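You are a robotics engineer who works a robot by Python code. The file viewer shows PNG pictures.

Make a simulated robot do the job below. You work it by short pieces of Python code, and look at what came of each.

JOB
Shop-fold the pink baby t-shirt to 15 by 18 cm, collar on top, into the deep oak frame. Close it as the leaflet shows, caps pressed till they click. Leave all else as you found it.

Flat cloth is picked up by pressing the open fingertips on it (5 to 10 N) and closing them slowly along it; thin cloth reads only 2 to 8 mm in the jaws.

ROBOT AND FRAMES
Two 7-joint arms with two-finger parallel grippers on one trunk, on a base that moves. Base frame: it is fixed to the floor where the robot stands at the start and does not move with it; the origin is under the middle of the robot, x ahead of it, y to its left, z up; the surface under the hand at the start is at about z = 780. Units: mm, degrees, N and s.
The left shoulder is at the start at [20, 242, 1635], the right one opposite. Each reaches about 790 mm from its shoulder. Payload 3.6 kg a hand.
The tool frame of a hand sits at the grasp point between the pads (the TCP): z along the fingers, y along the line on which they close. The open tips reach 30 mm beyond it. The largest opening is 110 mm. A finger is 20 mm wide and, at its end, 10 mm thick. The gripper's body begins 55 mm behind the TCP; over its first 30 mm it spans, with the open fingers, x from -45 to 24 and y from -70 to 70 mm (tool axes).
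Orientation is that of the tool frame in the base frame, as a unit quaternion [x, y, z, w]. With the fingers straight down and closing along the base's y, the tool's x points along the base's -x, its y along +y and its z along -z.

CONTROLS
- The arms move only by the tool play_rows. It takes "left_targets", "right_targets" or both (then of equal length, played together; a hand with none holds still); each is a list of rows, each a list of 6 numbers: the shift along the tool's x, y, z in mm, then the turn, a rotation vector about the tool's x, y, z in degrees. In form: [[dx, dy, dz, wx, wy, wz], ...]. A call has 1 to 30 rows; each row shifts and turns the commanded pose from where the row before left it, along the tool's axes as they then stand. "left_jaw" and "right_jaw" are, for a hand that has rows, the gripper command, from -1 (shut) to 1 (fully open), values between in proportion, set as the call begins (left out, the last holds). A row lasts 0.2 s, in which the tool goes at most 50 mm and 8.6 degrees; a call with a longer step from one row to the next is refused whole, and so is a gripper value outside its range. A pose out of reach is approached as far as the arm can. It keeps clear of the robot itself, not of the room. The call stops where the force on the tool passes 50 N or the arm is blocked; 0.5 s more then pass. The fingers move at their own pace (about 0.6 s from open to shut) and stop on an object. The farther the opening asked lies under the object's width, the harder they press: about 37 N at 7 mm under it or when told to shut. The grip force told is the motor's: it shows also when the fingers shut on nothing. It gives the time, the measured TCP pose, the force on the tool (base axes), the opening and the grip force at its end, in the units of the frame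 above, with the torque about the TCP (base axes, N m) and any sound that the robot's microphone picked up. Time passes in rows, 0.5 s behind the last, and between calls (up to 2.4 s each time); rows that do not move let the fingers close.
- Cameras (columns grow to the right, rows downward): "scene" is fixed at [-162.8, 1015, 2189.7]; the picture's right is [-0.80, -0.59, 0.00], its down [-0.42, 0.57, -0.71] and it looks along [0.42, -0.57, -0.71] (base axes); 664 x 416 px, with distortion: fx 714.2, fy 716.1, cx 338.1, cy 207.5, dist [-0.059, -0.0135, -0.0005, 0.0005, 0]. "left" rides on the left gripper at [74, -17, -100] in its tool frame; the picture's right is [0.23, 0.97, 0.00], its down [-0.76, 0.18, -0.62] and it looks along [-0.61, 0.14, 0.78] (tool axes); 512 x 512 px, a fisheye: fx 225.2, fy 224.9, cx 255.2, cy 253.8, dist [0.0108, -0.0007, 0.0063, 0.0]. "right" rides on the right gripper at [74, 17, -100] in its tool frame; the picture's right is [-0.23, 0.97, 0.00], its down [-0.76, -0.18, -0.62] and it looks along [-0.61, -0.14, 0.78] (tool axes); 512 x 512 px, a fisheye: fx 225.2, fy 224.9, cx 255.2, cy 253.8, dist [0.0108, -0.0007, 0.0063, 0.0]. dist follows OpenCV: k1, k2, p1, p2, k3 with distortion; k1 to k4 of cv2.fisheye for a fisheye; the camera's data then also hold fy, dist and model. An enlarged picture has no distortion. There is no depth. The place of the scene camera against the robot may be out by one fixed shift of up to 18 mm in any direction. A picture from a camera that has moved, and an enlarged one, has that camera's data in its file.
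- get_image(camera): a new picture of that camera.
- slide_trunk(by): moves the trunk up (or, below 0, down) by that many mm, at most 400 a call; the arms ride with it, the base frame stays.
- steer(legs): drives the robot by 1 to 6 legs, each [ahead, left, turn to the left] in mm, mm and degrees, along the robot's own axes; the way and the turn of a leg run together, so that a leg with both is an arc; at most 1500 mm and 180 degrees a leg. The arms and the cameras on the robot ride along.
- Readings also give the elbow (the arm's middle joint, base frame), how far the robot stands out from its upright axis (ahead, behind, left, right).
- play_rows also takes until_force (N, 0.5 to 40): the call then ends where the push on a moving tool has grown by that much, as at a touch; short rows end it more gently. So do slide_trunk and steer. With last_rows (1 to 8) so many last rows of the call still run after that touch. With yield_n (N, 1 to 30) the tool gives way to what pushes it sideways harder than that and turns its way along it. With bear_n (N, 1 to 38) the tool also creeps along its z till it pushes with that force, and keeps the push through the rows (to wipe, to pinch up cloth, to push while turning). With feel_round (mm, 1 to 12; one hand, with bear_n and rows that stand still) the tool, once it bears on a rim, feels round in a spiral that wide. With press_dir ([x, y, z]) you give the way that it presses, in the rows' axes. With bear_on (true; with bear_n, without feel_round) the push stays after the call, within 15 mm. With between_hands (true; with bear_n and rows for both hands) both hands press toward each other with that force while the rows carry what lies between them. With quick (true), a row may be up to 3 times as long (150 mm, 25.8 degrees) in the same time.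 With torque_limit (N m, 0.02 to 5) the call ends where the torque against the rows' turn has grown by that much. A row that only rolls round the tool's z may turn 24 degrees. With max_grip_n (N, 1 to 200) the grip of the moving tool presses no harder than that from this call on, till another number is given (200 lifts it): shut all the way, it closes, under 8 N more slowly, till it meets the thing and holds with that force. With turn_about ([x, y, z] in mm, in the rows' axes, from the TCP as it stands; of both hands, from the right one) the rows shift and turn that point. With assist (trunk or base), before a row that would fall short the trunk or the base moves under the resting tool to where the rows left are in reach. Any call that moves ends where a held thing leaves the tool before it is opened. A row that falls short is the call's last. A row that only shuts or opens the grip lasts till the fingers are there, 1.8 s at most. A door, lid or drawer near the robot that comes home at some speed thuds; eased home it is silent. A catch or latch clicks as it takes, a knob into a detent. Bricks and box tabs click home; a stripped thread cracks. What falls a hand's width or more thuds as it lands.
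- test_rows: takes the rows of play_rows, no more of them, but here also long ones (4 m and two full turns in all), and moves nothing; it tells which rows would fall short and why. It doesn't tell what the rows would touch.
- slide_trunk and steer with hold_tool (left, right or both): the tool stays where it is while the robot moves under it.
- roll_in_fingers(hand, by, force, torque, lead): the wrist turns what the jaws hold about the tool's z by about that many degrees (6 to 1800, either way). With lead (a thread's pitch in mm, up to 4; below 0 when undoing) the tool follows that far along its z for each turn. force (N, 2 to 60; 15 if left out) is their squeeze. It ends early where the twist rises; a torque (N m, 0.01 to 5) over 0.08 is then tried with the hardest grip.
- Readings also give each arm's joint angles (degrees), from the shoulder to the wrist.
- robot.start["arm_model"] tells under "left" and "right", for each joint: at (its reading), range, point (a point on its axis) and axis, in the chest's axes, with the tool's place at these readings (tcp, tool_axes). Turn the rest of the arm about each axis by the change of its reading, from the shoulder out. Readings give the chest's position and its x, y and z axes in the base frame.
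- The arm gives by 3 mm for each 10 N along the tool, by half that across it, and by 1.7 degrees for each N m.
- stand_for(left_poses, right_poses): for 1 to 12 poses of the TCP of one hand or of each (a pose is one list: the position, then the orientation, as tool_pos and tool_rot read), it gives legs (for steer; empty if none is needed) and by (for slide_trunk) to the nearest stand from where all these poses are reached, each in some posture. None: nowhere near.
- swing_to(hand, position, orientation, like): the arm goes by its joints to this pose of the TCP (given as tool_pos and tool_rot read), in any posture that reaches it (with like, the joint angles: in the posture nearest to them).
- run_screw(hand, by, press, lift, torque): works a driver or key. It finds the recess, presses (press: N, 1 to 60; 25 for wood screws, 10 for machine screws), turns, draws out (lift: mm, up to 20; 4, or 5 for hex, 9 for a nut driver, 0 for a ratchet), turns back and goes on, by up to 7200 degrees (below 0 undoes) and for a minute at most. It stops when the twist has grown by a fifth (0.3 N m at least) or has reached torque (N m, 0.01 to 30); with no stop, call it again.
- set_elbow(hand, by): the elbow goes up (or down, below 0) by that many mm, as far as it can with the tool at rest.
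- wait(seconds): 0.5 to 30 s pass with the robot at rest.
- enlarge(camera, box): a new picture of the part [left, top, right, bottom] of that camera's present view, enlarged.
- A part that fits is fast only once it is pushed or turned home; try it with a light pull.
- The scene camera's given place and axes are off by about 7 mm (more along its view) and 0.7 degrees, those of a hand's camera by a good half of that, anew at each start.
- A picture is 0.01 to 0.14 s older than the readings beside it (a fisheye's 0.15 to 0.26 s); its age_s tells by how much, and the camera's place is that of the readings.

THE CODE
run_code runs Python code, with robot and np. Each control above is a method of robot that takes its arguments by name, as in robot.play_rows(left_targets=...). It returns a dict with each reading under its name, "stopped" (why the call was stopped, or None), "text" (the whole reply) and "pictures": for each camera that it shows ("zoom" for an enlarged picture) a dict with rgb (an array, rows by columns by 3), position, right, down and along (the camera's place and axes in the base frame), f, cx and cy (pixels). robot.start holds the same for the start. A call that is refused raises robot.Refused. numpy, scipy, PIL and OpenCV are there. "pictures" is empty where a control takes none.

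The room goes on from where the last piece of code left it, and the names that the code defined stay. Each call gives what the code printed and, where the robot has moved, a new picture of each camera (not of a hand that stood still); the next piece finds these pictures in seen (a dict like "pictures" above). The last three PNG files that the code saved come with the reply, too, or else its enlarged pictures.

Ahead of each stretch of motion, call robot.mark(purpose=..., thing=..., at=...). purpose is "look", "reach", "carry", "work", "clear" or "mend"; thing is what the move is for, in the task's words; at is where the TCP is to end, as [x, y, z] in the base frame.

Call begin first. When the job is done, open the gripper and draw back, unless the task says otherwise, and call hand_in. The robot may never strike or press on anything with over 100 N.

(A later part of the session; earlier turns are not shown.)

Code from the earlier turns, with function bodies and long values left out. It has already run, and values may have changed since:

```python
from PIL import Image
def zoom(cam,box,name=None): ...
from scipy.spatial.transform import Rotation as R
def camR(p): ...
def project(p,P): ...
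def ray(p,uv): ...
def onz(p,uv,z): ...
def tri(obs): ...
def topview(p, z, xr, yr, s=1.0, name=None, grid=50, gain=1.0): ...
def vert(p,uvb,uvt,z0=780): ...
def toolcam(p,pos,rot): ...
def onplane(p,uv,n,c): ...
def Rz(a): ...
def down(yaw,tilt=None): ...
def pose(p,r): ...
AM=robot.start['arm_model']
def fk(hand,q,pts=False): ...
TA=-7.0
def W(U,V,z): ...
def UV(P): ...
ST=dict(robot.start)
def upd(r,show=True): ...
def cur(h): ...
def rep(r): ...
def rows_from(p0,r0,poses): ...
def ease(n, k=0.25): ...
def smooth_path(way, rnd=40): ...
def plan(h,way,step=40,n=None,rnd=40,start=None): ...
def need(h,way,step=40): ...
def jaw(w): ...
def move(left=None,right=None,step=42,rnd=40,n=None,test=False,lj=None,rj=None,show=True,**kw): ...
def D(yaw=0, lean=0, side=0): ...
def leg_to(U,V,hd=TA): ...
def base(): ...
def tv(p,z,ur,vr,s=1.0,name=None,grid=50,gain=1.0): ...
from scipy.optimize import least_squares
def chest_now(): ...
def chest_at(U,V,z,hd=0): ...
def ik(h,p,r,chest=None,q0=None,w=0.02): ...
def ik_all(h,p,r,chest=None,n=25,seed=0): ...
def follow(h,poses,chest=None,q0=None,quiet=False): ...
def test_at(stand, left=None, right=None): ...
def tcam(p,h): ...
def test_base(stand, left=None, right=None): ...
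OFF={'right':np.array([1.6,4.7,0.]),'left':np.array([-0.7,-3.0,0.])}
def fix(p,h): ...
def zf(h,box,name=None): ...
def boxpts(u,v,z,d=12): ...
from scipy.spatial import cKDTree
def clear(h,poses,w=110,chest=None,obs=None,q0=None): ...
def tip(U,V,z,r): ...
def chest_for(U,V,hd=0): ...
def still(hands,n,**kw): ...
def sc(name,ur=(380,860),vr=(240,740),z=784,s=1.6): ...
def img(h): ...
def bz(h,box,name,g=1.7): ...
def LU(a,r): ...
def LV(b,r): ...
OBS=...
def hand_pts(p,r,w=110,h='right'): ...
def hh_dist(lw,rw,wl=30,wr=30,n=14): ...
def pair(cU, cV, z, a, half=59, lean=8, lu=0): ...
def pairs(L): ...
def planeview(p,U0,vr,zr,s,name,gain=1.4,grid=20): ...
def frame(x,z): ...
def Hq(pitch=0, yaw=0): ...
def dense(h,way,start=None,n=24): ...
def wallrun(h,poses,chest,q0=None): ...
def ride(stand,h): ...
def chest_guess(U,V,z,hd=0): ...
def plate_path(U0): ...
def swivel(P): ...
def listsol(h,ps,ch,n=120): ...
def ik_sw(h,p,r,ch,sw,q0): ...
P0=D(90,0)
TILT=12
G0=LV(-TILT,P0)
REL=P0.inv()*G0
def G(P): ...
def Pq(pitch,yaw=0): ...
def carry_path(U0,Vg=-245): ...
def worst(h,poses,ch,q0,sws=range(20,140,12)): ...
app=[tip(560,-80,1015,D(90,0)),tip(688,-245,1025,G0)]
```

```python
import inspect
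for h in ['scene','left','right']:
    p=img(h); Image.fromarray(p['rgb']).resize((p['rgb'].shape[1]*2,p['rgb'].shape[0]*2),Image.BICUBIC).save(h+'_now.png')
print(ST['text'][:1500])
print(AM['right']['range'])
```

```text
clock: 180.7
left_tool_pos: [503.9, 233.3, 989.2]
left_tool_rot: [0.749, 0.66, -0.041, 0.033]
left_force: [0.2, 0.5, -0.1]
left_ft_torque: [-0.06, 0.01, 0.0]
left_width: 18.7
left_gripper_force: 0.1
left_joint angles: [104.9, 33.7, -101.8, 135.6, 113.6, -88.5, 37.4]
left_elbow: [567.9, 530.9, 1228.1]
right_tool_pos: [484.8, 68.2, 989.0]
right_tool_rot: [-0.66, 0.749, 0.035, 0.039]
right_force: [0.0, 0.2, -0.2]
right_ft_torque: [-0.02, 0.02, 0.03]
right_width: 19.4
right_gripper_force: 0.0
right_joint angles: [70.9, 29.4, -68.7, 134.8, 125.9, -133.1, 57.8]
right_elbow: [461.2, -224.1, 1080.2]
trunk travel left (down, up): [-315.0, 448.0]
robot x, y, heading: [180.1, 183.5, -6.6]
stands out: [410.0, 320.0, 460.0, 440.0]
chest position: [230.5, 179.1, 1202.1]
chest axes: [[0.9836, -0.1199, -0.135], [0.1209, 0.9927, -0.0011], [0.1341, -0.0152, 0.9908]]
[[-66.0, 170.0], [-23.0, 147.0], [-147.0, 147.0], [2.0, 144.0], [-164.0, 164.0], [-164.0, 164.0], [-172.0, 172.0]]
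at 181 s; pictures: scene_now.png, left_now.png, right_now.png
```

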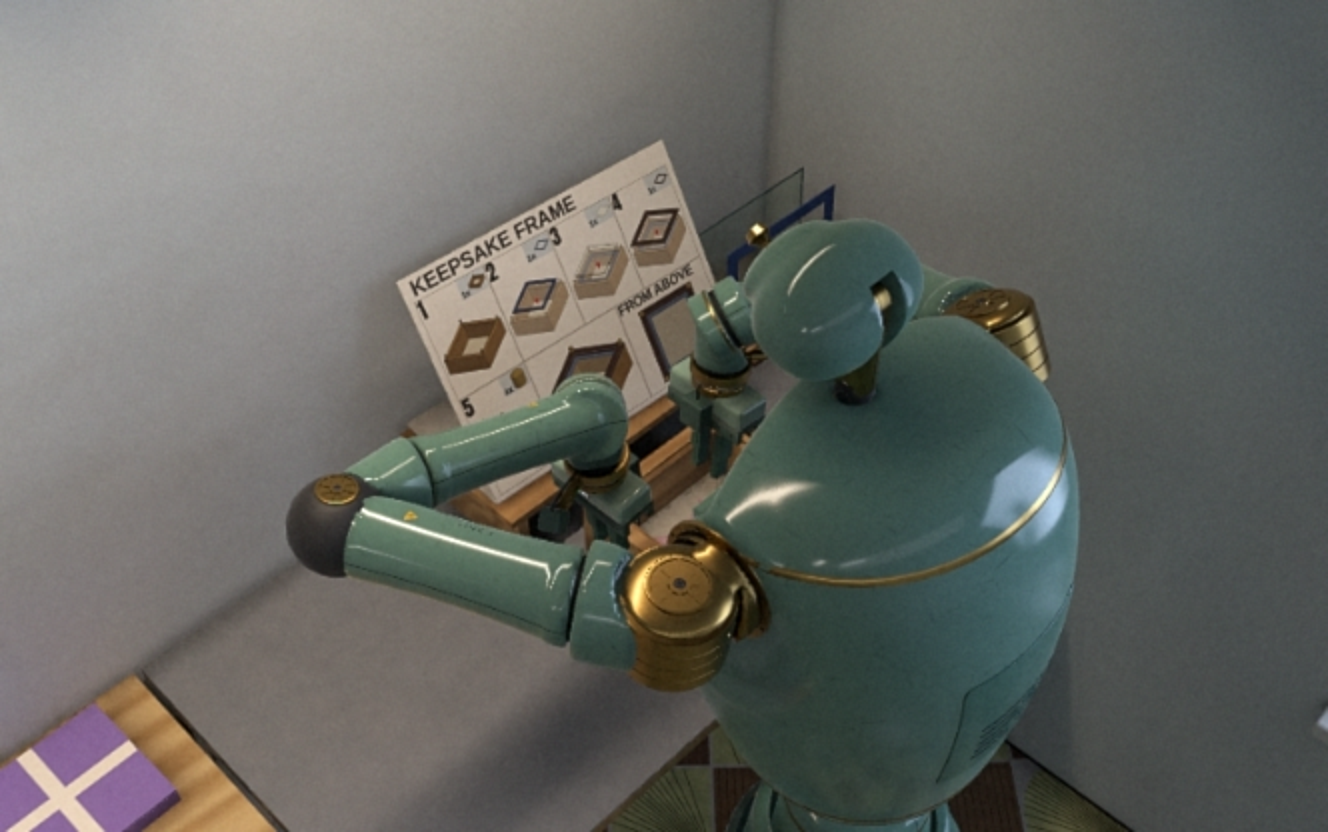

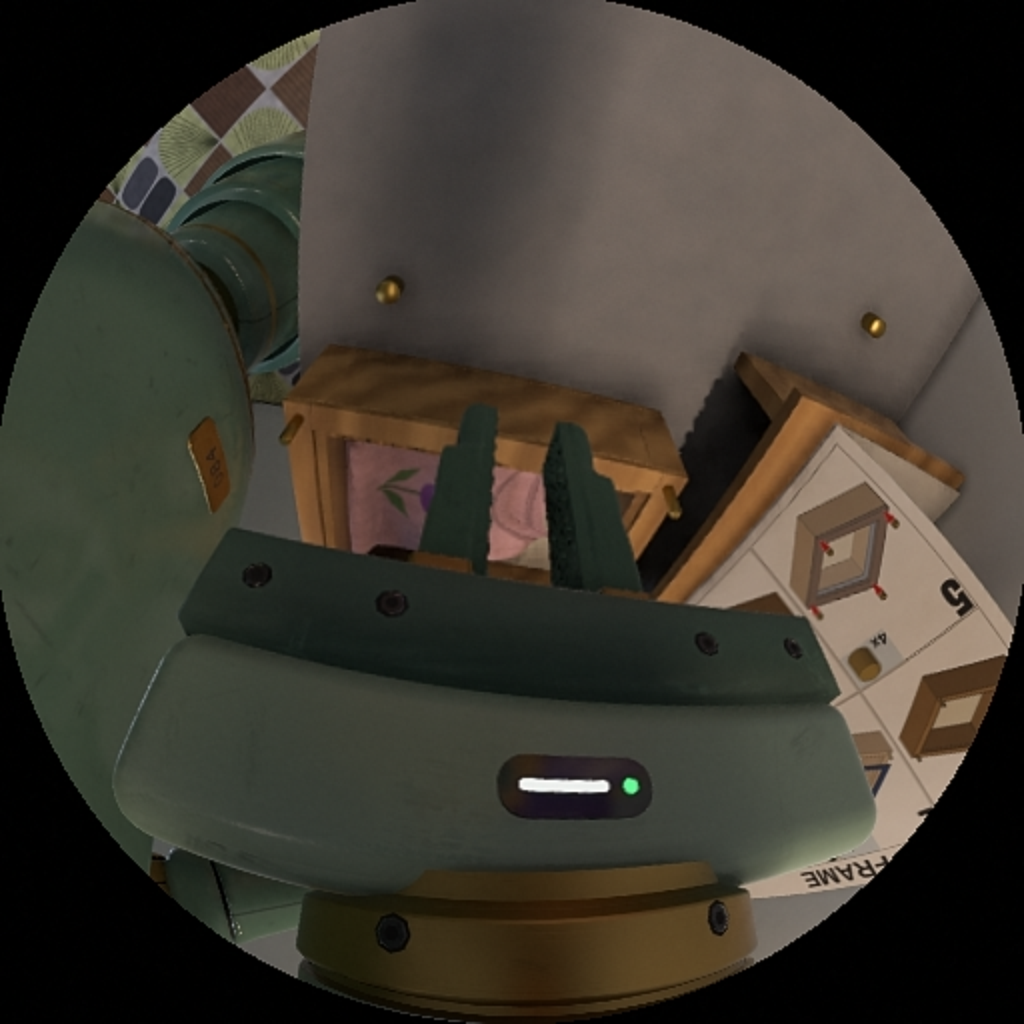

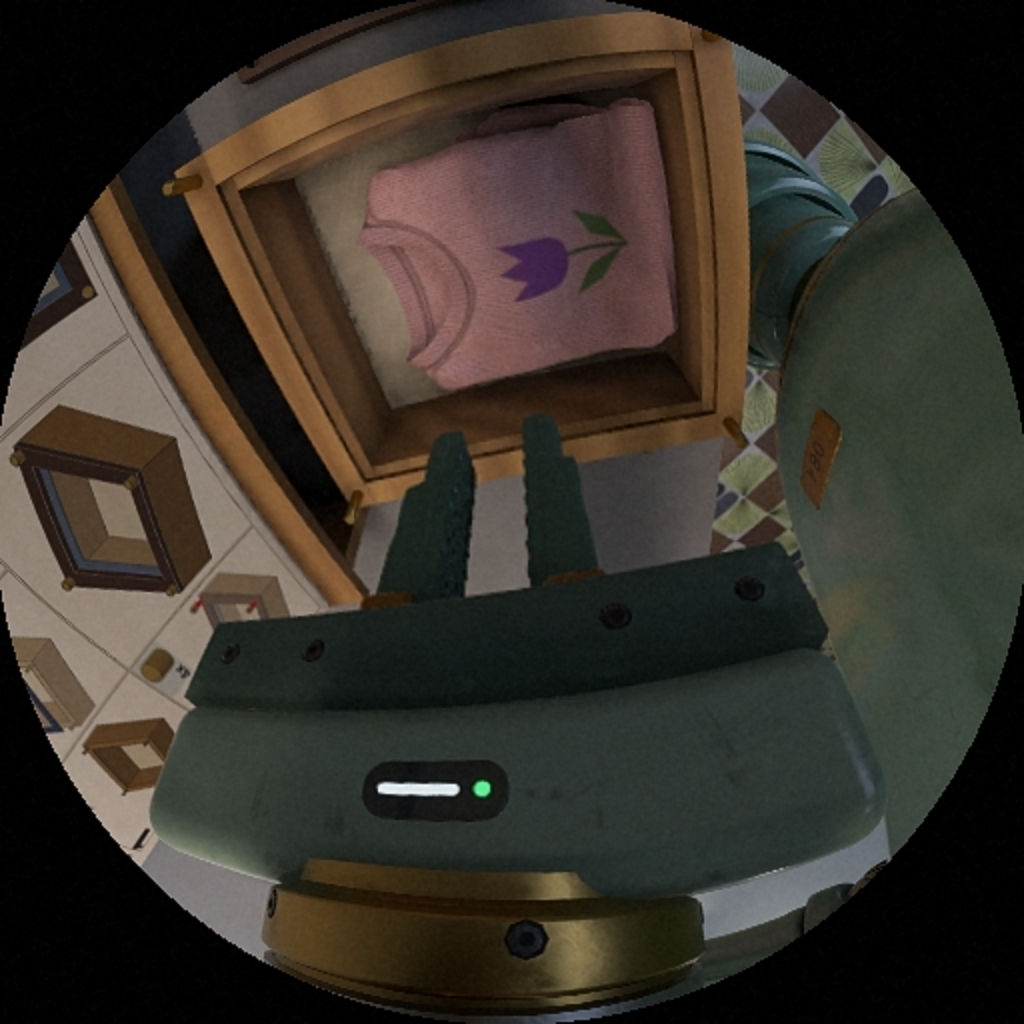

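```python
p=bz('scene',[190,60,370,200],'leaf.png',1.4)
print(np.round(UV(G0.as_matrix().T),2)); print(np.round(UV(G(Pq(3)).as_matrix().T),2)); print(np.round(UV(Pq(3).as_matrix().T),2)); print(REL.as_rotvec(degrees=True))
```

```text
[[-0.   -0.98 -0.21]
 [-1.   -0.    0.  ]
 [ 0.    0.21 -0.98]]
[[-0.98  0.21 -0.01]
 [ 0.    0.05  1.  ]
 [ 0.21  0.98 -0.05]]
[[-1.   -0.    0.  ]
 [ 0.    0.05  1.  ]
 [-0.    1.   -0.05]]
[  0. -12.   0.]
at 181 s; pictures: leaf.png
```

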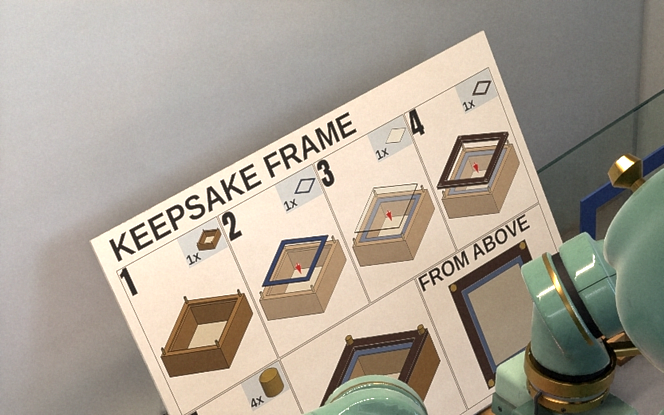

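```python
app=[tip(560,-80,1015,D(90,0)),tip(688,-245,1025,G0)]
robot.mark(purpose='reach',thing='blue mat in the rack',at=[float(x) for x in tip(691,-245,970,G0)[0]])
r=move(right=app,rj=30)
print(ST['right_joint angles'],UV(np.array(ST['right_elbow'])),UV(np.array(ST['chest position'])))
p=img('right'); Image.fromarray(p['rgb']).resize((1024,1024),Image.BICUBIC).save('r.png')
```

```text
t 184.0 stopped: None
  left UVz [471.34 291.11 989.6 ] z [-0.   -0.1  -0.99] x [ 0.    0.99 -0.1 ] F [0.3, 0.0, -0.3] w 18.7 g 0.0
  right UVz [ 687.09 -253.25 1054.6 ] z [ 0.    0.21 -0.98] x [ 0.   -0.98 -0.21] F [0.0, -0.1, -0.3] w 30.5 g 0.1
  > right joints allow a turn about the tool's z of: [220.0, -160.0]
[74.8, 54.9, -40.5, 68.9, 135.4, -144.3, -24.9] [ 414.32 -281.71 1142.9 ] [ 206.49  203.88 1200.9 ]
at 184 s; pictures: scene, right, r.png
```

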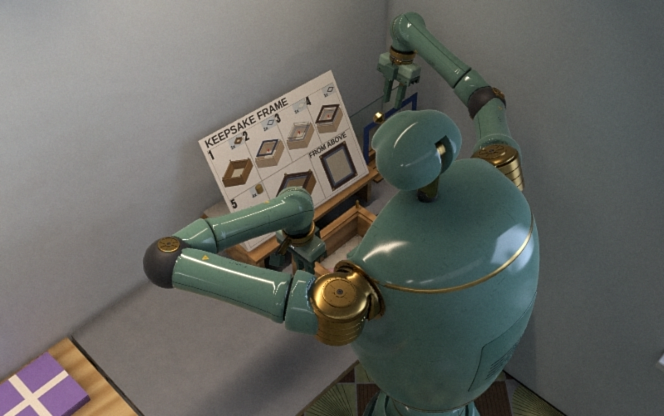

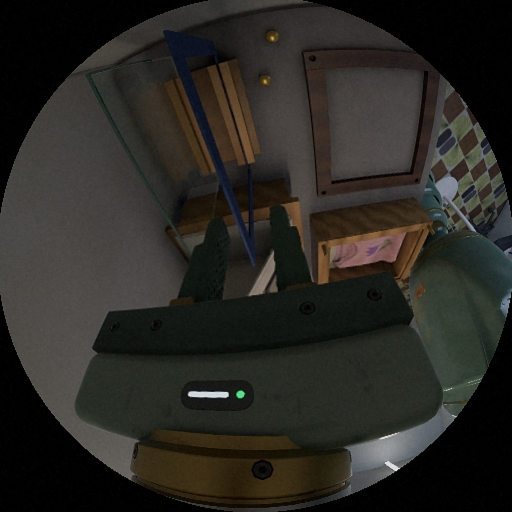

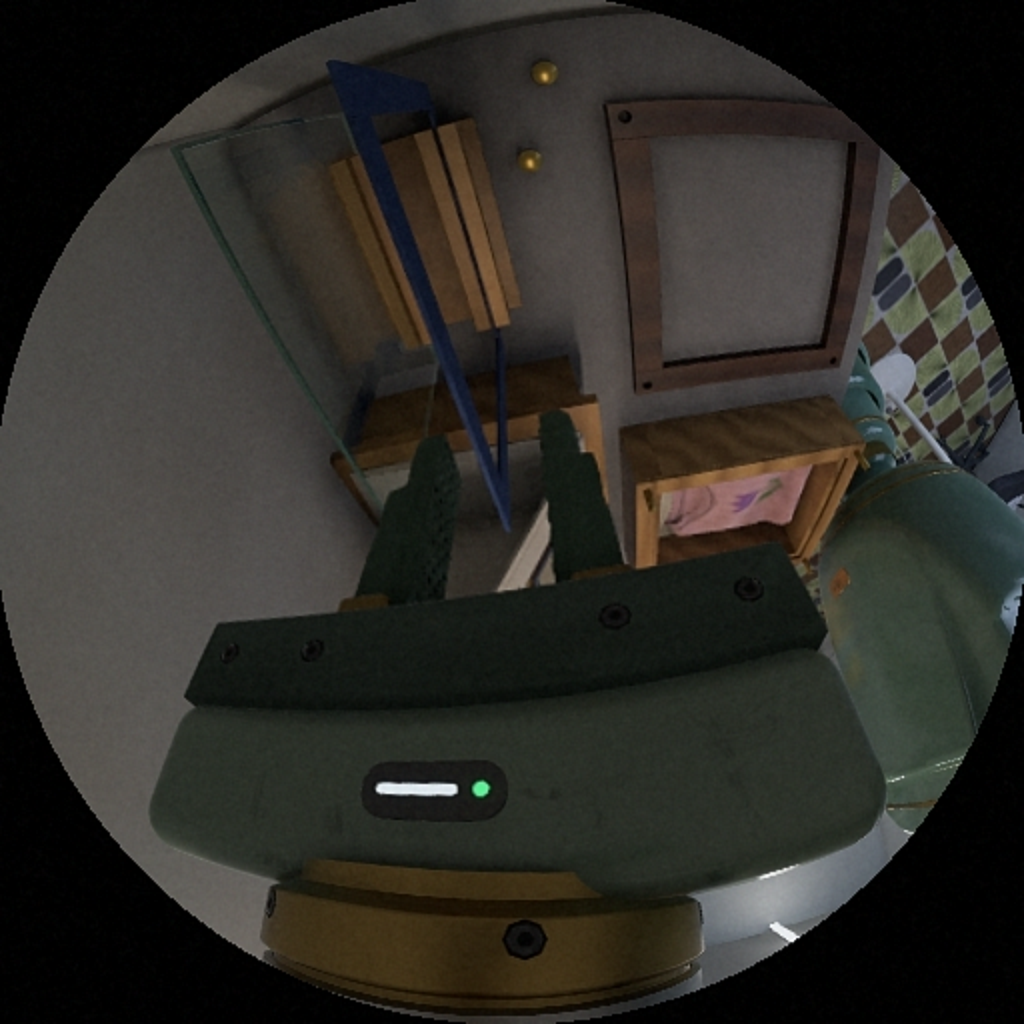

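```python
pA=img('right'); print(UV(pA['position']))
z1=bz('right',[70,10,290,230],'a.png',2.0)
z2=bz('right',[180,170,300,290],'b.png',2.0)
z3=bz('right',[290,30,460,210],'c.png',2.0)
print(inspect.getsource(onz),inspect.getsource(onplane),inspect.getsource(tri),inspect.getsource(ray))
print(z1['rgb'].shape)
```

```text
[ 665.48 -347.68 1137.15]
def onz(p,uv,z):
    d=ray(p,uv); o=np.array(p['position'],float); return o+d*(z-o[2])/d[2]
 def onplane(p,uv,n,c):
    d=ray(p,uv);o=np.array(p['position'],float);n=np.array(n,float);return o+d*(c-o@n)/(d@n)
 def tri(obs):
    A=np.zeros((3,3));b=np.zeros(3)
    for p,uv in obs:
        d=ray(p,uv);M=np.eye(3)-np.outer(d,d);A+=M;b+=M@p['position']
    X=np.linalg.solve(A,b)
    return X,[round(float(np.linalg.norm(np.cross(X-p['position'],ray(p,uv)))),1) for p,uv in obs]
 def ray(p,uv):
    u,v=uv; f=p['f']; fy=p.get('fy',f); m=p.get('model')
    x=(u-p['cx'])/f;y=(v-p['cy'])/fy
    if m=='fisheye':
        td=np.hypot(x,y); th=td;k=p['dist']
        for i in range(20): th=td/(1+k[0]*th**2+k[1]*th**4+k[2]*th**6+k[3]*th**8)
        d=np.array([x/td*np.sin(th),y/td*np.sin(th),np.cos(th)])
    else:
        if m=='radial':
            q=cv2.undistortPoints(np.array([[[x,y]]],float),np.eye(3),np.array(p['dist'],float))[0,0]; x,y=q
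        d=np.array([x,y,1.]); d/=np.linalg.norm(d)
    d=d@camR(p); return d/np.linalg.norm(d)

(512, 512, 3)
at 184 s; pictures: a.png, b.png, c.png
```

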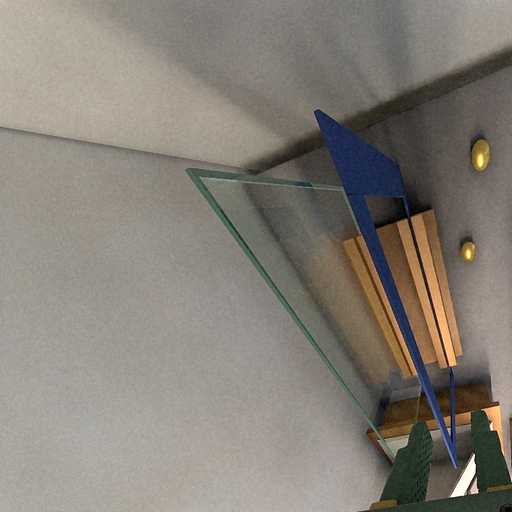

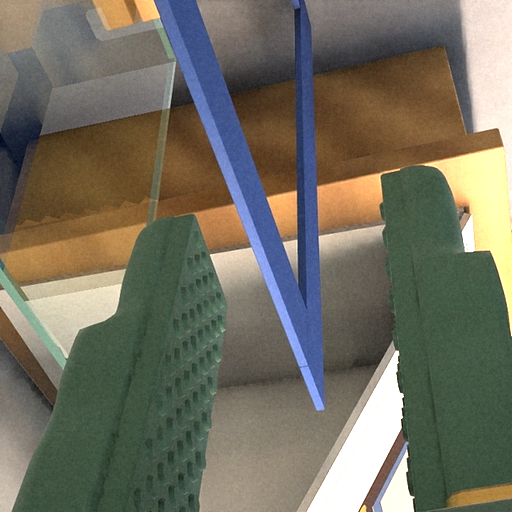

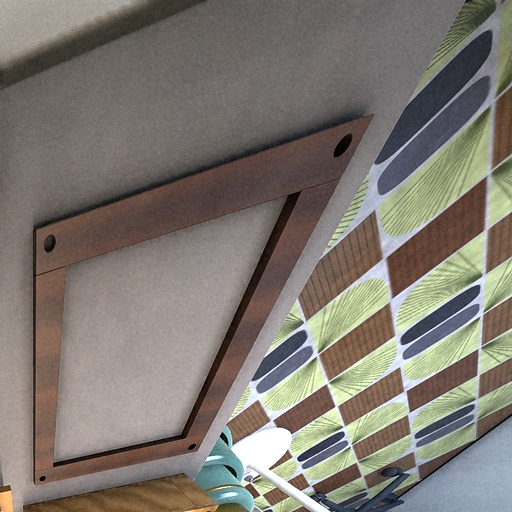

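```python
for zt in (984,988,992):
    print(zt,'mat R',UV(onz(z1,(316.5,111),zt)),'mat L',UV(onz(z2,(320,409),zt)),'glass R',UV(onz(z1,(188,170),zt)))
print('mat bottom R',UV(onz(z1,(398,164),790)),'slot',UV(onz(z1,(410,216),818)),UV(onz(z1,(446,367),818)))
print('caps',UV(onz(z1,(480,155),790)),UV(onz(z1,(468,252),790)))
for uv in[(50,243),(343,146),(192,447),(43,479)]: print('hole',UV(onz(z3,uv,790)))
for uv in[(35,228),(373,115),(34,484),(65,267),(301,191),(186,434),(53,461)]: print('corner',UV(onz(z3,uv,790)))
tv(pA,790,(320,680),(-400,-40),2.5,'ring.png',grid=20,gain=2.0)
planeview(pA,691,(-400,-120),(770,1010),3,'mat.png',gain=2)
ps=bz('scene',[350,70,430,150],'s.png',1.6)
```

```text
984 mat R [ 705.15 -378.55  984.  ] mat L [ 704.88 -145.44  984.  ] glass R [ 765.68 -378.51  984.  ]
988 mat R [ 704.11 -377.75  988.  ] mat L [ 703.85 -150.73  988.  ] glass R [ 763.06 -377.71  988.  ]
992 mat R [ 703.07 -376.94  992.  ] mat L [ 702.82 -156.01  992.  ] glass R [ 760.45 -376.9   992.  ]
mat bottom R [ 699.48 -377.98  790.  ] slot [ 698.14 -344.83  818.  ] [ 703.61 -186.51  818.  ]
caps [ 622.05 -365.89  790.  ] [ 645.17 -302.85  790.  ]
hole [ 572.47 -326.14  790.  ]
hole [ 355.86 -325.38  790.  ]
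hole [355.96 -79.17 790.  ]
hole [572.16 -78.31 790.  ]
corner [ 585.38 -337.39  790.  ]
corner [ 345.27 -335.42  790.  ]
corner [586.36 -72.21 790.  ]
corner [ 558.24 -308.5   790.  ]
corner [ 371.95 -308.65  790.  ]
corner [ 374.   -103.65  790.  ]
corner [ 558.12 -107.32  790.  ]
at 184 s; pictures: ring.png, mat.png, s.png
```

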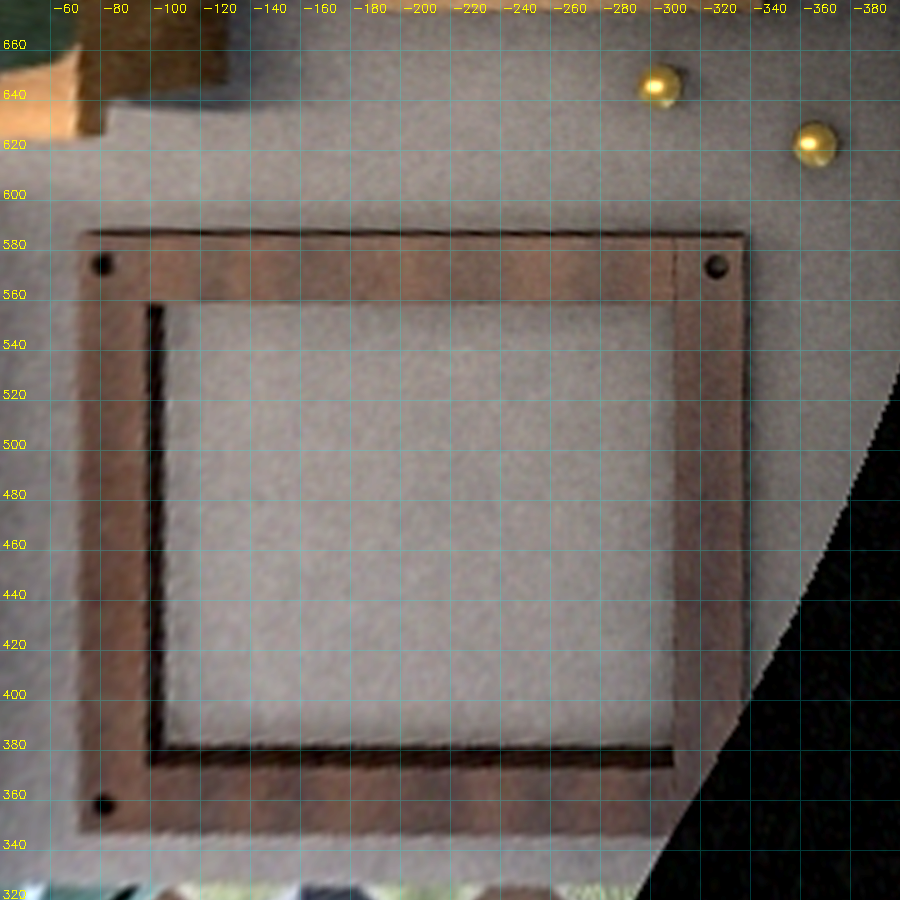

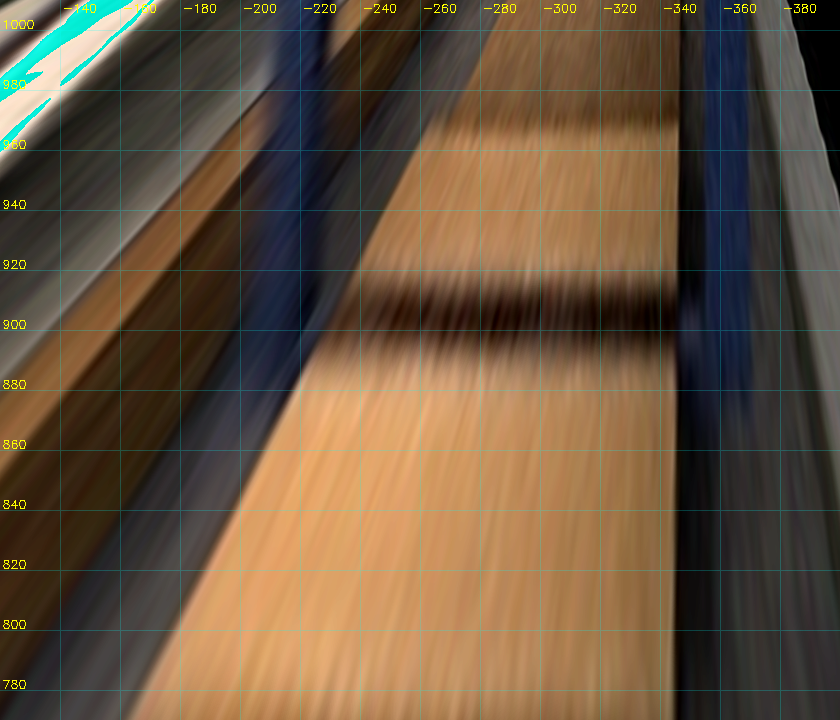

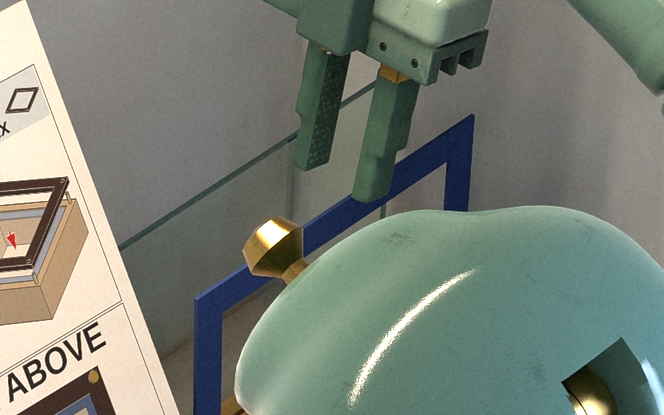

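```python
for a,b in[((z1,(316.5,111)),(ps,(473,114))),((z2,(320,409)),(ps,(194,299)))]:
    X,e=tri([a,b]); print(UV(X),e)
# check the scene camera on the fingertips
p,r=cur('right')
for y in(-20,20): print(y,UV(p+r.apply([0,y,30])),project(ps,(p+r.apply([0,y,30]))[None]),project(z2,(p+r.apply([0,y,30]))[None]))
print(OFF)
```

```text
[ 702.92 -381.21  979.82] [3.7, 3.7]
[ 701.23 -151.25  986.36] [3.1, 3.1]
-20 [ 707.12 -246.95 1025.29] [[305.33 148.49]] [[186.4  264.72]]
20 [ 667.12 -247.04 1025.23] [[363.91 180.32]] [[415.96 217.97]]
{'right': array([1.6, 4.7, 0. ]), 'left': array([-0.7, -3. ,  0. ])}
at 184 s; pictures: none, as the robot has not moved
```

```python
move(right=[tip(702.5,-245,1003,G0),tip(702.5,-245,967,G0)],test=True)
move(right=[tip(760,-245,1025,G0),tip(760,-245,957,G0)],test=True)
def carry_path(U0,Vg=-245,Uf=488):
    return [tip(U0,Vg,1022,G0),tip(630,-215,1025,G(Pq(88,78))),tip(548,-160,1010,G(Pq(66,40))),tip(503,-100,975,G(Pq(38,12))),tip(Uf,-45,925,G(Pq(12,2))),tip(Uf,-30,890,G(Pq(3)))]
move(right=carry_path(702.5),test=True)
print(worst('right',carry_path(702.5)+[tip(488,-30,864,G(Pq(3)))],chest_now(),ST['right_joint angles']))
```

```text
2 rows: every row is in reach
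5 rows: every row is in reach
23 rows: right hand would fall short: row 17, 18, 19, 20, 21, 22, 23 (row 17: joint 5 at its end (1 is at the shoulder); short by 7.0 mm and 3.0 degrees; another posture of the arm reaches the last pose; with assist the robot looks for a place from which the rows are in reach)
(44, 116):-288 (56, 104):-326 (56, 92):-344 (56, 80):-338 (56, 80):-303 (56, 68):-254 (56, 68):-248
at 184 s; pictures: scene
```

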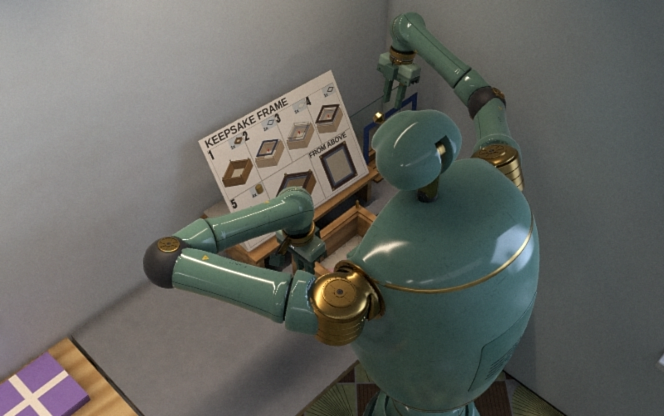

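```python
ch=chest_now(); q0=ST['right_joint angles']
print('now swivel',swivel(ik('right',*cur('right'))[2]))
path=[tip(702.5,-245,967,G0)]+carry_path(702.5)+[tip(488,-30,864,G(Pq(3)))]
for sw in (35,45,55,65,75,85):
    q=q0; print('sw',sw)
    for p,r in path:
        q,e,P=ik_sw('right',p,r,ch,sw,q); print('   ',np.round(q),'e%.0f'%e,np.round(P[3]),np.round(P[5]))
```

```text
now swivel 57.41786560450099
sw 35
    [  62.   41.  -14.   64.  121. -157.  -24.] e0 [ 437. -237. 1080.] [ 703. -291. 1182.]
    [  70.   43.  -19.   63.  147. -180.    1.] e4 [ 446. -244. 1112.] [ 703. -291. 1236.]
    [  52.   53.  -12.   92.  164. -180.   31.] e22 [ 382. -283. 1081.] [ 626. -264. 1235.]
    [  32.   54.    4.  107.  183. -180.   85.] e21 [ 328. -290. 1043.] [ 566. -256. 1203.]
    [   7.   38.   27.  116.  158. -144.   77.] e0 [ 248. -239.  959.] [ 494. -275. 1107.]
    [  -8.   24.   26.  111.  149. -119.   52.] e0 [ 177. -174.  921.] [ 450. -257.  970.]
    [  -9.   20.   22.  102.  150. -116.   41.] e0 [ 168. -153.  913.] [ 442. -245.  901.]
    [  -8.   19.   21.   97.  149. -117.   37.] e0 [ 172. -149.  910.] [ 442. -245.  875.]
sw 45
    [  64.   46.  -24.   64.  120. -145.  -30.] e0 [ 429. -253. 1095.] [ 703. -291. 1182.]
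    [  72.   47.  -28.   64.  134. -158.  -18.] e0 [ 438. -257. 1125.] [ 703. -291. 1237.]
    [  54.   54.  -15.   91.  166. -180.   31.] e5 [ 381. -287. 1089.] [ 627. -262. 1239.]
    [  33.   55.    2.  106.  184. -180.   85.] e3 [ 328. -294. 1049.] [ 569. -256. 1206.]
    [   2.   45.   24.  116.  151. -128.   63.] e0 [ 231. -267.  985.] [ 494. -275. 1107.]
    [ -11.   31.   22.  111.  148. -107.   43.] e0 [ 166. -207.  942.] [ 450. -257.  970.]
    [ -12.   27.   17.  102.  150. -105.   32.] e0 [ 160. -185.  930.] [ 442. -245.  901.]
    [ -11.   26.   15.   97.  150. -107.   28.] e0 [ 165. -180.  926.] [ 442. -245.  875.]
sw 55
    [  68.   50.  -36.   64.  122. -135.  -36.] e0 [ 423. -267. 1113.] [ 703. -291. 1182.]
    [  76.   51.  -40.   64.  132. -145.  -27.] e0 [ 430. -269. 1143.] [ 703. -291. 1237.]
    [  58.   60.  -24.   91.  146. -153.    7.] e0 [ 372. -301. 1110.] [ 628. -261. 1240.]
    [  33.   62.   -3.  106.  160. -149.   55.] e0 [ 317. -311. 1076.] [ 569. -256. 1207.]
    [  -3.   53.   22.  116.  148. -115.   53.] e0 [ 219. -292. 1016.] [ 494. -275. 1107.]
    [-15.  38.  18. 111. 148. -97.  34.] e0 [ 161. -238.  966.] [ 450. -257.  970.]
    [-14.  34.  11. 102. 153. -96.  24.] e0 [ 158. -217.  950.] [ 442. -245.  901.]
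    [-12.  33.   9.  97. 152. -98.  20.] e0 [ 163. -211.  945.] [ 442. -245.  875.]
sw 65
    [  73.   54.  -49.   64.  125. -126.  -40.] e0 [ 418. -277. 1133.] [ 703. -291. 1182.]
    [  83.   55.  -54.   64.  133. -134.  -33.] e0 [ 423. -279. 1163.] [ 703. -291. 1237.]
    [  65.   65.  -38.   91.  140. -137.   -5.] e0 [ 362. -314. 1139.] [ 628. -261. 1240.]
    [  36.   69.  -12.  106.  153. -133.   41.] e0 [ 306. -327. 1109.] [ 569. -256. 1207.]
    [  -8.   60.   21.  116.  147. -104.   44.] e0 [ 212. -314. 1051.] [ 494. -275. 1107.]
    [-18.  46.  14. 111. 151. -88.  26.] e0 [ 161. -267.  994.] [ 450. -257.  970.]
    [-15.  41.   6. 102. 156. -87.  15.] e0 [ 162. -246.  973.] [ 442. -245.  901.]
    [-13.  40.   3.  97. 156. -89.  12.] e0 [ 167. -239.  966.] [ 442. -245.  875.]
sw 75
    [  81.   57.  -64.   64.  128. -118.  -45.] e0 [ 414. -285. 1155.] [ 703. -291. 1182.]
    [  90.   57.  -69.   64.  136. -125.  -39.] e0 [ 418. -285. 1184.] [ 703. -291. 1237.]
    [  79.   70.  -57.   91.  139. -124.  -13.] e0 [ 354. -323. 1171.] [ 628. -261. 1240.]
    [  45.   77.  -27.  106.  150. -120.   31.] e0 [ 298. -338. 1145.] [ 569. -256. 1207.]
    [-15.  68.  21. 116. 148. -93.  35.] e0 [ 210. -331. 1088.] [ 494. -275. 1107.]
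    [-20.  54.   9. 111. 155. -79.  17.] e0 [ 168. -292. 1025.] [ 450. -257.  970.]
    [-16.  49.  -1. 102. 161. -80.   7.] e0 [ 171. -273.  998.] [ 442. -245.  901.]
    [-13.  47.  -4.  97. 162. -82.   4.] e0 [ 177. -265.  989.] [ 442. -245.  875.]
sw 85
    [  90.   58.  -80.   64.  132. -110.  -49.] e0 [ 413. -289. 1178.] [ 703. -291. 1182.]
    [ 100.   58.  -85.   64.  139. -117.  -45.] e0 [ 415. -288. 1207.] [ 703. -291. 1237.]
    [  99.   72.  -84.   91.  139. -113.  -21.] e0 [ 348. -326. 1204.] [ 628. -261. 1240.]
    [  74.   82.  -63.  106.  149. -109.   22.] e0 [ 294. -343. 1184.] [ 569. -256. 1207.]
    [-25.  75.  25. 116. 151. -84.  27.] e0 [ 213. -343. 1128.] [ 494. -275. 1107.]
    [-22.  62.   5. 111. 160. -72.   7.] e0 [ 180. -313. 1057.] [ 450. -257.  970.]
    [-15.  56.  -8. 102. 168. -74.  -3.] e0 [ 185. -295. 1024.] [ 442. -245.  901.]
    [-12.  54. -12.  97. 168. -76.  -5.] e0 [ 191. -288. 1013.] [ 442. -245.  875.]
at 184 s; pictures: none, as the robot has not moved
```

```python
print({k:len(v) for k,v in OBS.items()})
def fkw(h,q,ch=None):
    c,C=ch or chest_now(); a,b,P=fk(h,q,True); return C@a+c, R.from_matrix(C@b), UV(P@C.T+c)
# plate points in tool frame, gripped at G0
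def plate_tool(U0,Vg,ztip,ztop=985,Vr=(-378,-151),H=197):
    p,r=tip(U0,Vg,ztip,G0)
    pts=np.array([W(U0,v,z) for v in np.linspace(*Vr,12) for z in np.linspace(ztop-H,ztop,11)])
    return r.inv().apply(pts-p)
PT=plate_tool(702.5,-245,967)
OB=dict(OBS); OB['glass']=np.array([[760,v,z] for v in np.linspace(-378,-151,24) for z in np.linspace(790,985,20)])
OB['rack']=np.array([[u,v,818] for u in np.linspace(685,775,10) for v in np.linspace(-345,-186,17)])
OB['pins']=np.array([[u,v,z] for u in(345,592) for v in(-9,204) for z in(865,875,885)],float)
TR={k:cKDTree(v) for k,v in OB.items()}
def sweep(qa,qb,PT,n=12,ch=None):
    for a in np.linspace(0,1,n+1):
        q=np.array(qa)*(1-a)+np.array(qb)*a; p,r,P=fkw('right',q,ch); M=UV(p+r.apply(PT)); H=hand_pts(p,r,5)
        print('%.2f'%a,np.round(UV(p+r.apply([0,0,30]))),'plate z %.0f..%.0f U..%.0f V %.0f..%.0f'%(M[:,2].min(),M[:,2].max(),M[:,0].max(),M[:,1].min(),M[:,1].max()),
              ' '.join('%s %.0f/%.0f'%(k,t.query(M)[0].min(),t.query(H)[0].min()) for k,t in TR.items() if k!='wall'),'handV %.0f'%H[:,1].min(),'elbV %.0f'%P[3][1],'wrV %.0f'%min(P[4][1],P[5][1]))
qa=ik_sw('right',*tip(702.5,-245,1022,G0),ch,60,q0)[0]
qb=ik_sw('right',*tip(488,-45,925,G(Pq(10))),ch,50,[-14,34,11,102,153,-96,24])[0]
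print(np.round(qa),np.round(qb)); sweep(qa,qb,PT)
```

```text
{'leaflet': 1350, 'stand': 3132, 'wall': 5586, 'box': 1449}
[  79.   53.  -47.   64.  132. -139.  -30.] [ -14.   33.   20.  111.  148. -100.   37.]
0.00 [ 703. -245. 1022.] plate z 843..1040 U..703 V -378..-151 leaflet 52/117 stand 34/185 box 163/269 glass 57/57 rack 25/202 pins 180/283 handV -381 elbV -275 wrV -298
0.08 [ 698. -203.  993.] plate z 801..1021 U..704 V -337..-90 leaflet 16/86 stand 0/137 box 118/220 glass 60/50 rack 3/171 pins 136/235 handV -354 elbV -270 wrV -288
0.17 [ 687. -164.  968.] plate z 766..1006 U..701 V -297..-32 leaflet 11/54 stand 2/97 box 88/174 glass 69/47 rack 17/145 pins 103/189 handV -328 elbV -265 wrV -279
0.25 [ 672. -129.  948.] plate z 740..994 U..696 V -258..19 leaflet 9/19 stand 2/63 box 68/133 glass 87/36 rack 47/131 pins 84/148 handV -303 elbV -261 wrV -271
0.33 [655. -99. 932.] plate z 724..985 U..689 V -221..64 leaflet 2/3 stand 2/41 box 43/97 glass 112/39 rack 82/132 pins 60/112 handV -280 elbV -256 wrV -265
0.42 [635. -73. 921.] plate z 719..977 U..680 V -187..101 leaflet 1/2 stand 2/29 box 16/66 glass 139/54 rack 116/126 pins 34/80 handV -260 elbV -251 wrV -259
0.50 [614. -54. 915.] plate z 724..971 U..671 V -157..129 leaflet 3/7 stand 3/25 box 5/44 glass 164/73 rack 148/114 pins 12/56 handV -241 elbV -247 wrV -254
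0.58 [593. -40. 911.] plate z 739..965 U..661 V -130..148 leaflet 14/17 stand 5/36 box 3/28 glass 180/100 rack 179/117 pins 8/40 handV -225 elbV -242 wrV -251
0.67 [572. -32. 910.] plate z 762..959 U..649 V -108..159 leaflet 22/25 stand 13/34 box 3/20 glass 184/127 rack 203/129 pins 25/33 handV -212 elbV -237 wrV -248
0.75 [551. -29. 912.] plate z 790..952 U..636 V -90..162 leaflet 30/44 stand 24/42 box 4/18 glass 185/155 rack 215/135 pins 35/41 handV -201 elbV -232 wrV -246
0.83 [530. -31. 915.] plate z 823..944 U..621 V -77..157 leaflet 40/69 stand 35/70 box 2/20 glass 186/183 rack 213/151 pins 40/59 handV -193 elbV -228 wrV -244
0.92 [509. -36. 919.] plate z 858..936 U..603 V -68..147 leaflet 52/94 stand 44/93 box 1/26 glass 190/211 rack 202/176 pins 31/82 handV -197 elbV -223 wrV -249
1.00 [488. -45. 925.] plate z 894..928 U..582 V -63..131 leaflet 66/123 stand 53/122 box 9/35 glass 199/241 rack 195/198 pins 35/106 handV -209 elbV -218 wrV -257
at 184 s; pictures: none, as the robot has not moved
```

```python
def dense(way,start,n=24,rnd=40):
    f,Ln=smooth_path([start]+list(way),rnd); return [f(a) for a in ease(n)]
def jac(h,q):
    a,b=fk(h,q); J=np.zeros((6,7))
    for i in range(7):
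        d=np.array(q,float); d[i]+=0.01; a2,b2=fk(h,d); J[:3,i]=(a2-a)/0.01; J[3:,i]=R.from_matrix(b2@b.T).as_rotvec()*300/0.01
    return a,b,J
def minnorm(h,poses,q,ch=None):
    c,C=ch or chest_now(); q=np.array(q,float); out=[]
    for p,r in poses:
        pt=C.T@(p-c); Rt=C.T@r.as_matrix()
        for it in range(40):
            a,b,J=jac(h,q); e=np.r_[pt-a,R.from_matrix(Rt@b.T).as_rotvec()*300]; n=np.linalg.norm(e)
            if n<0.3: break
            q=q+J.T@np.linalg.solve(J@J.T+1e-3*np.eye(6),e*min(1,12/n))
        P=UV(fk(h,q,True)[2]@C.T+c); out.append((q.copy(),P))
    return out
# validate on the last move
qs=[70.9,29.4,-68.7,134.8,125.9,-133.1,57.8]; s0=fkw('right',qs)[:2]
o=minnorm('right',dense(app,s0,14),qs); print('pred',np.round(o[-1][0]),'real',ST['right_joint angles'])
d=dense(carry_path(702.5),cur('right'),23)
for i,((q,P),(p,r)) in enumerate(zip(minnorm('right',d,ST['right_joint angles']),d)):
    print(i+1,np.round(UV(p+r.apply([0,0,30]))),np.round(q),np.round(P[3]),'sw %.0f'%swivel(P))
```

```text
pred [  71.   52.  -32.   69.  137. -153.  -18.] real [74.8, 54.9, -40.5, 68.9, 135.4, -144.3, -24.9]
1 [ 696. -246. 1023.] [  76.   53.  -40.   66.  134. -145.  -26.] [ 423. -275. 1142.] sw 56
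2 [ 687. -240. 1023.] [  74.   55.  -41.   70.  135. -143.  -23.] [ 414. -282. 1141.] sw 58
3 [ 670. -232. 1023.] [  72.   59.  -42.   77.  137. -140.  -17.] [ 397. -294. 1141.] sw 61
4 [ 646. -221. 1024.] [  70.   64.  -42.   86.  139. -136.  -10.] [ 374. -309. 1144.] sw 65
5 [ 623. -210. 1023.] [  68.   68.  -43.   92.  141. -132.   -3.] [ 355. -319. 1149.] sw 69
6 [ 608. -201. 1021.] [  67.   70.  -45.   95.  144. -130.    3.] [ 345. -324. 1153.] sw 71
7 [ 594. -191. 1018.] [  66.   72.  -46.   97.  145. -127.    9.] [ 335. -329. 1156.] sw 74
8 [ 580. -182. 1016.] [  65.   75.  -46.  100.  147. -123.   14.] [ 325. -333. 1160.] sw 76
9 [ 567. -173. 1013.] [  64.   77.  -47.  102.  148. -119.   19.] [ 313. -337. 1164.] sw 78
10 [ 554. -164. 1010.] [  62.   80.  -47.  105.  149. -114.   23.] [ 301. -341. 1169.] sw 81
11 [ 543. -153. 1006.] [  59.   82.  -48.  107.  150. -107.   23.] [ 288. -344. 1174.] sw 84
12 [ 534. -142.  999.] [ 55.  85. -49. 109. 151. -99.  21.] [ 274. -347. 1181.] sw 88
13 [ 526. -131.  993.] [ 52.  88. -50. 110. 153. -90.  18.] [ 262. -349. 1189.] sw 93
14 [ 517. -120.  986.] [ 50.  91. -53. 112. 155. -82.  15.] [ 250. -350. 1198.] sw 97
15 [ 510. -109.  980.] [ 47.  94. -56. 114. 158. -74.  11.] [ 241. -351. 1206.] sw 102
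16 [503. -97. 971.] [ 45.  95. -60. 116. 163. -66.   5.] [ 236. -351. 1210.] sw 107
17 [498. -83. 959.] [ 43.  94. -64. 115. 170. -62.  -4.] [ 238. -351. 1204.] sw 111
18 [494. -68. 946.] [ 41.  92. -69. 114. 178. -59. -14.] [ 243. -351. 1192.] sw 114
19 [491. -55. 934.] [ 39.  90. -72. 113. 187. -58. -23.] [ 250. -350. 1177.] sw 117
20 [489. -45. 920.] [ 36.  86. -74. 110. 194. -59. -30.] [ 257. -347. 1159.] sw 119
21 [488. -38. 908.] [ 34.  83. -75. 107. 199. -62. -34.] [ 263. -344. 1141.] sw 120
22 [488. -33. 897.] [ 32.  80. -75. 104. 202. -64. -37.] [ 268. -340. 1125.] sw 120
23 [488. -30. 890.] [ 31.  78. -76. 102. 204. -66. -38.] [ 271. -337. 1115.] sw 121
at 184 s; pictures: none, as the robot has not moved
```

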